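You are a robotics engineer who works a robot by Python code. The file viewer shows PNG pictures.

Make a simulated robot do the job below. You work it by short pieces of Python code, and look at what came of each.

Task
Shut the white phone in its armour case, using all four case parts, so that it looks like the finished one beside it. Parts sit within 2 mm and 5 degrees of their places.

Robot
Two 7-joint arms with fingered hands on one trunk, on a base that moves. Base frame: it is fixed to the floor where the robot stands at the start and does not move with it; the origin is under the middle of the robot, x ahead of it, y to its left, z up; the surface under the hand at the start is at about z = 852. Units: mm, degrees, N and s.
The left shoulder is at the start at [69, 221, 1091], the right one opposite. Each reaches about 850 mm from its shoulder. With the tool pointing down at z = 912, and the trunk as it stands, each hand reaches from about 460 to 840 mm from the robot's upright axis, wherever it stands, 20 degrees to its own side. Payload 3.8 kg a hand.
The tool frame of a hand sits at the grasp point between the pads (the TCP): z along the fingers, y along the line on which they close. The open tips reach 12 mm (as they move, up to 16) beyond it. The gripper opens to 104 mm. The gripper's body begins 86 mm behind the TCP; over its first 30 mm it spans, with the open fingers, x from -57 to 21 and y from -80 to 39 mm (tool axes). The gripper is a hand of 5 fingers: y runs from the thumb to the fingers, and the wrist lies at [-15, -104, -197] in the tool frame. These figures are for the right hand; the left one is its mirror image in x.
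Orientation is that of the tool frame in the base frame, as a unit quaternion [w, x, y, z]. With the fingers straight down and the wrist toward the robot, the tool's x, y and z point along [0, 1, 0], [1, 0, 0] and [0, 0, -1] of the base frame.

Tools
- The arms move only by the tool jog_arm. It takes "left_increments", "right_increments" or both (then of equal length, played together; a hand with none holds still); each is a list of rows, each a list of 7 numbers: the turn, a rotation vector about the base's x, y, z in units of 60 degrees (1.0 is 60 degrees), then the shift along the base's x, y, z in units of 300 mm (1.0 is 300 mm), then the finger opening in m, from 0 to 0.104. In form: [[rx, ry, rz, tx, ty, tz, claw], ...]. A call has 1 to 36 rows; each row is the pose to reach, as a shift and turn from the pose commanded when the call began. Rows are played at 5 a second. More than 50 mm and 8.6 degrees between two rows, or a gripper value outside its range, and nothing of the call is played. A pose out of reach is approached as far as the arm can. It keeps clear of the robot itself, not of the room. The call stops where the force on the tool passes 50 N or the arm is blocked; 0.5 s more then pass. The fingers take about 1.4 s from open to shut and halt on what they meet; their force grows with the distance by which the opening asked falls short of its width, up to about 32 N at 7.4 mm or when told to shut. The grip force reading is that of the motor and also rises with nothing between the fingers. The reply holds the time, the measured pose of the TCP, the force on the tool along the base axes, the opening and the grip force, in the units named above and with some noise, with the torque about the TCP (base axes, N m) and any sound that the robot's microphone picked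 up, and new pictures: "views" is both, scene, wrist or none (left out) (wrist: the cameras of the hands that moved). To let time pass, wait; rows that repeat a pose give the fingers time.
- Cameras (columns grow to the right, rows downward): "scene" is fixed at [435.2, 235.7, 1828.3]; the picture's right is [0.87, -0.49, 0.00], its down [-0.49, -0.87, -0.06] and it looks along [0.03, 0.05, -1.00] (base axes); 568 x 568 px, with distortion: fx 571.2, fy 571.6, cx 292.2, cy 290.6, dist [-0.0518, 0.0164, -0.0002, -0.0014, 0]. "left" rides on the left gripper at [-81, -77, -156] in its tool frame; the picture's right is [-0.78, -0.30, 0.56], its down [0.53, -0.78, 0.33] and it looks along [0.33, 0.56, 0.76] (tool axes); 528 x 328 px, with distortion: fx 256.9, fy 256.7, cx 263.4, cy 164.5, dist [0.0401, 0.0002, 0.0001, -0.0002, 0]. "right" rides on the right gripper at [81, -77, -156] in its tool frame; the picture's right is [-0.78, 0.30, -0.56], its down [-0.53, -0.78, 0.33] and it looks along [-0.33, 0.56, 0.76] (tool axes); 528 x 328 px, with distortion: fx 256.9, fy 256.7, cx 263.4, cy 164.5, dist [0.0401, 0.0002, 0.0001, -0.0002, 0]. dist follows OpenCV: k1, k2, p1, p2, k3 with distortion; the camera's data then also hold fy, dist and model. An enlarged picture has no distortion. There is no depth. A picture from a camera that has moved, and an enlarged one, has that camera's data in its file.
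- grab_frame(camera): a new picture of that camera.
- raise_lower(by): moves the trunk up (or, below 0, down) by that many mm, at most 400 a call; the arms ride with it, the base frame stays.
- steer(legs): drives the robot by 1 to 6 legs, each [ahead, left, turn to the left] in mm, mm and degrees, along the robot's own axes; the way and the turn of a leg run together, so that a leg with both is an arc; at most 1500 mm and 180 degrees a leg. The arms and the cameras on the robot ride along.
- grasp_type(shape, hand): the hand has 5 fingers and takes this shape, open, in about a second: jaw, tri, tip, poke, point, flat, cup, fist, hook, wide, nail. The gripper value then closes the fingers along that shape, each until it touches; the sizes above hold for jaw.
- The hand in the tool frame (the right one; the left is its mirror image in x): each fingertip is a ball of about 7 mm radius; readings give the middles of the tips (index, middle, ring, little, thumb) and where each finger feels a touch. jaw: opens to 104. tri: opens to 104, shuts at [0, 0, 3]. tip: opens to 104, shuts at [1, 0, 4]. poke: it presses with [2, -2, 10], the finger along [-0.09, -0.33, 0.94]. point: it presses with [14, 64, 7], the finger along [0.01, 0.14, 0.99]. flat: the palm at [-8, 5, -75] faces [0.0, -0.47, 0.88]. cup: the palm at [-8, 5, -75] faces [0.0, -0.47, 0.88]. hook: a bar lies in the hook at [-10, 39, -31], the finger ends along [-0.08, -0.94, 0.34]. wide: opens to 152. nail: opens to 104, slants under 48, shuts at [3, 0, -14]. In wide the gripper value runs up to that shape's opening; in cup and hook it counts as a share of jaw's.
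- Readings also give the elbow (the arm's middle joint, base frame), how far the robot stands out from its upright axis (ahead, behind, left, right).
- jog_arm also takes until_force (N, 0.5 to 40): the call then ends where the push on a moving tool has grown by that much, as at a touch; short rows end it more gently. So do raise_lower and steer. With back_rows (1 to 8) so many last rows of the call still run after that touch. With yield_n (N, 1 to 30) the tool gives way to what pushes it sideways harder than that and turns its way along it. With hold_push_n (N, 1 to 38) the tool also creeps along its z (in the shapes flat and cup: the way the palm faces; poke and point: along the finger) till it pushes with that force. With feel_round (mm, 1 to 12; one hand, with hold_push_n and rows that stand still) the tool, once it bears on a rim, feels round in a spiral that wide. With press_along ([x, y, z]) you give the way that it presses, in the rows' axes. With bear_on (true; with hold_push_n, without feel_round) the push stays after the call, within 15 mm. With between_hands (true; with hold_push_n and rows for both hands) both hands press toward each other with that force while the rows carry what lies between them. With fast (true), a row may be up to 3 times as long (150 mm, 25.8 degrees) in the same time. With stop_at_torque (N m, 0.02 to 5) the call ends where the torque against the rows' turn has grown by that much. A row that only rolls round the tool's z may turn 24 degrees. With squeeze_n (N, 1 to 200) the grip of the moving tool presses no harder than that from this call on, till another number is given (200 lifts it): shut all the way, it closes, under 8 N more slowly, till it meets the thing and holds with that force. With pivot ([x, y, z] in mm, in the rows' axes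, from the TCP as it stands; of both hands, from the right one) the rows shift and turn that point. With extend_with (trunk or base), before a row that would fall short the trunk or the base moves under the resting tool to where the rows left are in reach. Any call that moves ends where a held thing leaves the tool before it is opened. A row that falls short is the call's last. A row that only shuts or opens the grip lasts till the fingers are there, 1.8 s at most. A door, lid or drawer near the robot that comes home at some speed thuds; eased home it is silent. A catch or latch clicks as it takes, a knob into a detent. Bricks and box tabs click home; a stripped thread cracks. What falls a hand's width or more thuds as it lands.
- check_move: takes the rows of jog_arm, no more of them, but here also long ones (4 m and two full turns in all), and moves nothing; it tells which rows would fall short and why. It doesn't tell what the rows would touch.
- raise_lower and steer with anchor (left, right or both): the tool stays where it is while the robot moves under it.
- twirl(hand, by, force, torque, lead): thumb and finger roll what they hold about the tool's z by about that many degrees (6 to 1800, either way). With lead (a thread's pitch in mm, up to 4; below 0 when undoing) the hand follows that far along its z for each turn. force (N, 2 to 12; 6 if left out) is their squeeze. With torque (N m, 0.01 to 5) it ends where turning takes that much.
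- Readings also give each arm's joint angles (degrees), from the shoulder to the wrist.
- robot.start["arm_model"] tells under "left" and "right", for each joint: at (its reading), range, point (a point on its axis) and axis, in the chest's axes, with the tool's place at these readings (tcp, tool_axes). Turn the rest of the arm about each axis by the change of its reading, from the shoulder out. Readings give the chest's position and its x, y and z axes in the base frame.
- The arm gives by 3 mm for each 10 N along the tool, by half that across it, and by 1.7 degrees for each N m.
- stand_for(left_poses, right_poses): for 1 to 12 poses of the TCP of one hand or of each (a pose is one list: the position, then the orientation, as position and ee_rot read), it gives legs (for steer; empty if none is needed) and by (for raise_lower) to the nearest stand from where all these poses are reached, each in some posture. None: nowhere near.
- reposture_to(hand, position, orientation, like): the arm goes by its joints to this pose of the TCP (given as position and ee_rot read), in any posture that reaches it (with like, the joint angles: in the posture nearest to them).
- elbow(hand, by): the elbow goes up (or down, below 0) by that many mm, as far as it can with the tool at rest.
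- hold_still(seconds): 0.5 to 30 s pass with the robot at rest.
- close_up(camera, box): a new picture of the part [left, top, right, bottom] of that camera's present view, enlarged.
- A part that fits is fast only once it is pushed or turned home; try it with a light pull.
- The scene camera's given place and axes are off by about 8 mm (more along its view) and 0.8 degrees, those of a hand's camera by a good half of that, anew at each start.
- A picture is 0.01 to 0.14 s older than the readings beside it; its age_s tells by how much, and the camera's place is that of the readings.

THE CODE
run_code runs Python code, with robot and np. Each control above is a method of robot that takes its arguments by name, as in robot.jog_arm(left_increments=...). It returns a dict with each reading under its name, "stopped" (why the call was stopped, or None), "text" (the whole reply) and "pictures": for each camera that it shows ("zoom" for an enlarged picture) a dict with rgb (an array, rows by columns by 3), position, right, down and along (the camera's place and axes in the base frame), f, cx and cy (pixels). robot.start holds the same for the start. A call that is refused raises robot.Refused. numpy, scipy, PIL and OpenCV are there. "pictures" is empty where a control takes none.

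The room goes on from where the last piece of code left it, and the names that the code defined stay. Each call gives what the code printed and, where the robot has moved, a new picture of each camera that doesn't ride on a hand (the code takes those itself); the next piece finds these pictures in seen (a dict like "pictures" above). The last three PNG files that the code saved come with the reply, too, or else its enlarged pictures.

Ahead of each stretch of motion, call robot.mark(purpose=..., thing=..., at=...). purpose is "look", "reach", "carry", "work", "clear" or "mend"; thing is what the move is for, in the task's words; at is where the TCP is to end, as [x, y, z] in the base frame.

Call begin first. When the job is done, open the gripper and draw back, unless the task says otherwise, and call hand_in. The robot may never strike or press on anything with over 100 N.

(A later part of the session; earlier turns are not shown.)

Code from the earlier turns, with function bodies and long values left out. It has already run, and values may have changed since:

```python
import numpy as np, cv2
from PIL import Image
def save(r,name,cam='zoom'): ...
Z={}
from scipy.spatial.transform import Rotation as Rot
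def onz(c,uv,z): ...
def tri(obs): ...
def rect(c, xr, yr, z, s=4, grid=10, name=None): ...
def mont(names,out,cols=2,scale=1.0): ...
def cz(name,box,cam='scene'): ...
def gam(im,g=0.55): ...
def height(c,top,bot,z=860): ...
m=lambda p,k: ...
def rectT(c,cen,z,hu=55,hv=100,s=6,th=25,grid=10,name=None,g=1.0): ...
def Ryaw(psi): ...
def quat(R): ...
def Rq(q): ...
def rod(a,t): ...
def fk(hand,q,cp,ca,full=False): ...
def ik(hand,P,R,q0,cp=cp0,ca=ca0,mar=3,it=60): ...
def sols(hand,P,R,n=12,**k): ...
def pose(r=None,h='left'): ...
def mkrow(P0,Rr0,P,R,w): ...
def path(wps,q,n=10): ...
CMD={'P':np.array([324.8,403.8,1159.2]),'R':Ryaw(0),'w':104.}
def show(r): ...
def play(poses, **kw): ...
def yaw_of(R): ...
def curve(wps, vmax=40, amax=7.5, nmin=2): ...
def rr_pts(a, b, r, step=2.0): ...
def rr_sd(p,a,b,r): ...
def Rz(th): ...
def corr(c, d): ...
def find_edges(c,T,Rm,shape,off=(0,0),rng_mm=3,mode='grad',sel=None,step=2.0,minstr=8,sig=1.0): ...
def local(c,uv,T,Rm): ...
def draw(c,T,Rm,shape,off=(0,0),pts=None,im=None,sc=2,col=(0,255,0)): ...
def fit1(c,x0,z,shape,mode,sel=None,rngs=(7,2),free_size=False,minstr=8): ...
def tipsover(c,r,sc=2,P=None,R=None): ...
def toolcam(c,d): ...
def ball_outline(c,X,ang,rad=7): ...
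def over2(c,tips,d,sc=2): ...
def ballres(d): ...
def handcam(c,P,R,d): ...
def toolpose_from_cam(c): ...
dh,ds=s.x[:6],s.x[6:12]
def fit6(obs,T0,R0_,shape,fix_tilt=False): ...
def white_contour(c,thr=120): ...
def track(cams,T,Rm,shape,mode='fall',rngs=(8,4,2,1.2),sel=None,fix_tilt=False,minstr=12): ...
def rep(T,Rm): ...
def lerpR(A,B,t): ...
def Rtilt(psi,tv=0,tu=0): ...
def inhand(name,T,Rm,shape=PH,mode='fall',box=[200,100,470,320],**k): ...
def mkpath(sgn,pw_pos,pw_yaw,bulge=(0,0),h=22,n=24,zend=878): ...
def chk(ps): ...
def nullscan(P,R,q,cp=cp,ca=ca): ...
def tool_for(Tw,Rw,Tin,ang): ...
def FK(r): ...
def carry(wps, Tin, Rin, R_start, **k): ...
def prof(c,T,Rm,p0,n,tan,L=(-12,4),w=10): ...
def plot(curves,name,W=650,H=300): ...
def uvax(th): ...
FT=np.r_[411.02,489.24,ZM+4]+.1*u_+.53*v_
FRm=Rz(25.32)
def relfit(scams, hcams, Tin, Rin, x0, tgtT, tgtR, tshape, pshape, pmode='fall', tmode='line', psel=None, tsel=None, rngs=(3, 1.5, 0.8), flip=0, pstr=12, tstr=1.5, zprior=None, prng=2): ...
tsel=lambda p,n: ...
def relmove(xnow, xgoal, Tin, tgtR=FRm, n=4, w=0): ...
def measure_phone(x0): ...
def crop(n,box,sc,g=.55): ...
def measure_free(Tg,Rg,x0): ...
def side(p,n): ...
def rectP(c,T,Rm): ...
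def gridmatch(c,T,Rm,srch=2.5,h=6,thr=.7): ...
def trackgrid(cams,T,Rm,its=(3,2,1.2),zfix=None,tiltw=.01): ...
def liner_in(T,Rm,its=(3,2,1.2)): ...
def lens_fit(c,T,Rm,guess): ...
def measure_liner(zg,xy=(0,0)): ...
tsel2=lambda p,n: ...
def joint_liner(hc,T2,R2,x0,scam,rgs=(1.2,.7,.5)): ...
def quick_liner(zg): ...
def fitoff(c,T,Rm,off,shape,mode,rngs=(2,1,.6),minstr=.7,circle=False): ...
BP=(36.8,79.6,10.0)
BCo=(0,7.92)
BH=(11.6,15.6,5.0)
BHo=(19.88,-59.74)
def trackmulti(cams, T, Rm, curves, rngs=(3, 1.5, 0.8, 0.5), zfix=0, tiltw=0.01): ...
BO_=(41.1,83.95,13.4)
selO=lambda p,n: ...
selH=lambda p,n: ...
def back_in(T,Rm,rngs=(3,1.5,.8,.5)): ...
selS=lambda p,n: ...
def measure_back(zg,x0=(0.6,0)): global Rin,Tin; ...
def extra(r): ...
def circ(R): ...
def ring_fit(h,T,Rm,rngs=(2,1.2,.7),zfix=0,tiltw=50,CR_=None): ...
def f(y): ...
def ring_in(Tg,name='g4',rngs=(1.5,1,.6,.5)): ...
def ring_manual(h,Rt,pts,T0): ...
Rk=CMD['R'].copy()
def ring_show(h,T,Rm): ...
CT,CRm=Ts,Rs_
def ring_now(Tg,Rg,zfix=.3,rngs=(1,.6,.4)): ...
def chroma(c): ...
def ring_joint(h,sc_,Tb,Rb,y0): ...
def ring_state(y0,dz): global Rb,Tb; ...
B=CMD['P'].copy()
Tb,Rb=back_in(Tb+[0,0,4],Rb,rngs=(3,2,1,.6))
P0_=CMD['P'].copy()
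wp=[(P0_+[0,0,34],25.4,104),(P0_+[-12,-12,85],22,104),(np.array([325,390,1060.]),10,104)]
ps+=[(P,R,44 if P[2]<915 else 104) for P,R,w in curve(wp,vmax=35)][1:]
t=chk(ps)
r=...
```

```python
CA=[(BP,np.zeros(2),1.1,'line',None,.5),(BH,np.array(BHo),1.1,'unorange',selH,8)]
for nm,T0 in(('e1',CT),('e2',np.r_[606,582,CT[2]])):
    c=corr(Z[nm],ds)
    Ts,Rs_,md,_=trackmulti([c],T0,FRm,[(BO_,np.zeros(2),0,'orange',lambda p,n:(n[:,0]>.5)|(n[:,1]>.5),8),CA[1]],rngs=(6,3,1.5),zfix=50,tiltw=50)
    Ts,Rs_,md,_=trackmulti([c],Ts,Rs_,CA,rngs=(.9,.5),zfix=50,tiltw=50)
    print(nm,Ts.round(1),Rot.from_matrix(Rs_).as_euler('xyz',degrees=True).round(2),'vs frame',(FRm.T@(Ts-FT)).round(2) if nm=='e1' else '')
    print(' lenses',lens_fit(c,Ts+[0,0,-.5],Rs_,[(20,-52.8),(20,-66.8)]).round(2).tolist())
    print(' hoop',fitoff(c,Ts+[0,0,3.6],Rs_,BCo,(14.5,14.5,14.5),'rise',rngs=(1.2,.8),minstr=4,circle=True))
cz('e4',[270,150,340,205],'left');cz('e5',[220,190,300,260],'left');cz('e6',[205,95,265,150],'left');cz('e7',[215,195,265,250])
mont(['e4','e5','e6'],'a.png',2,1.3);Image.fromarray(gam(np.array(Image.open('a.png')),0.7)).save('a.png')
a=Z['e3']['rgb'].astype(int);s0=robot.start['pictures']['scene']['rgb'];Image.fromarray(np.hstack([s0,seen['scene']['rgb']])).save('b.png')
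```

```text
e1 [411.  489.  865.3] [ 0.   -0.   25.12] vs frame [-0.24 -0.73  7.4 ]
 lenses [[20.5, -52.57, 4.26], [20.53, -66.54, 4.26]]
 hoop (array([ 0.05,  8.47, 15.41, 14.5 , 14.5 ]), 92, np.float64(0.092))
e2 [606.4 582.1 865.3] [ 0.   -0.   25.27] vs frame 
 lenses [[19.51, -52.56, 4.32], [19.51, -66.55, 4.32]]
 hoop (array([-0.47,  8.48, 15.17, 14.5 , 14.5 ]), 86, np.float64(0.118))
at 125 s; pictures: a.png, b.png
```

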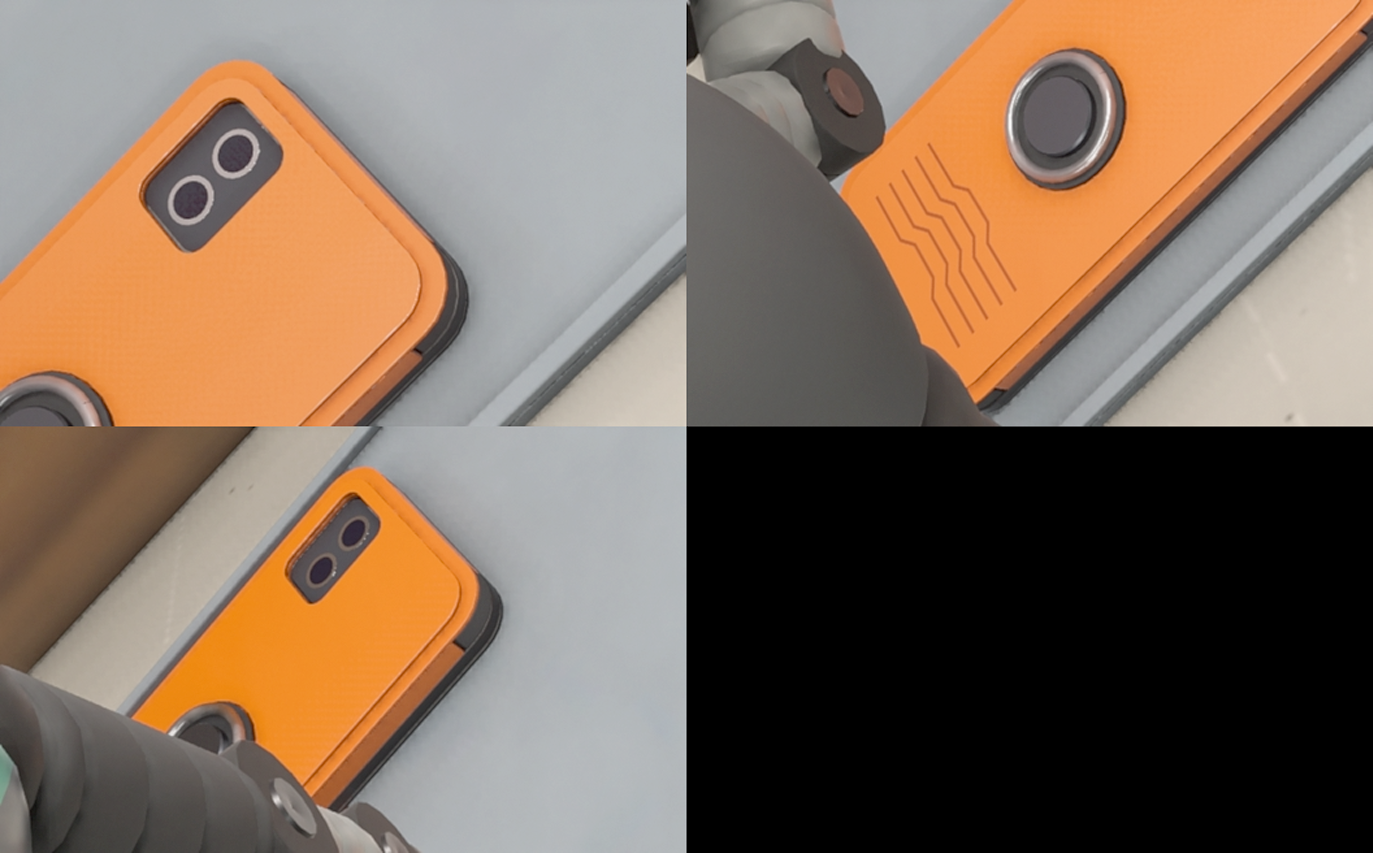

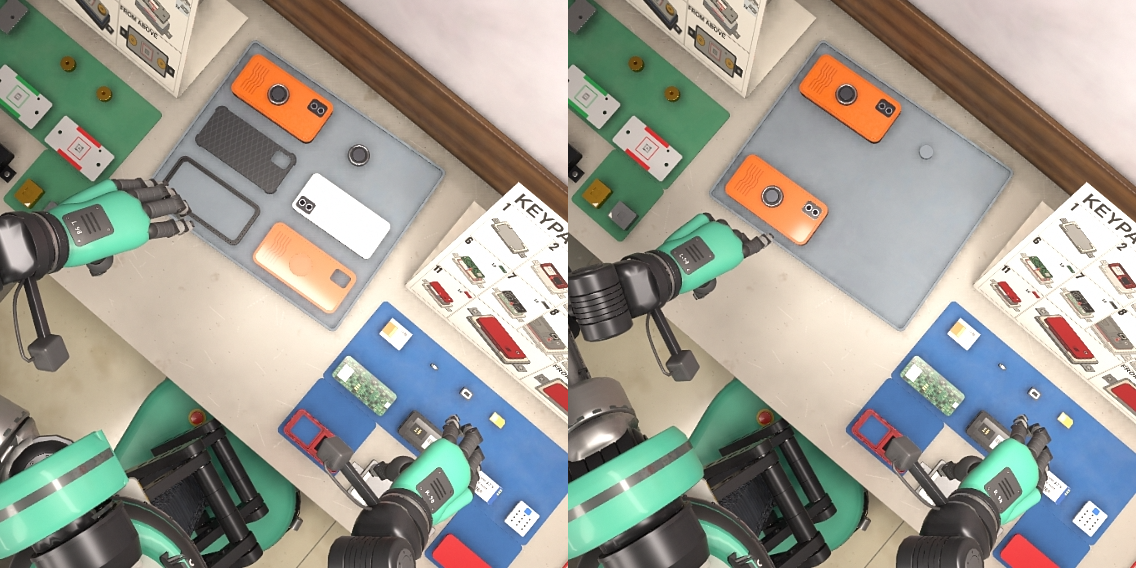

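Request:
hand_in()

```text
Handed in.
```

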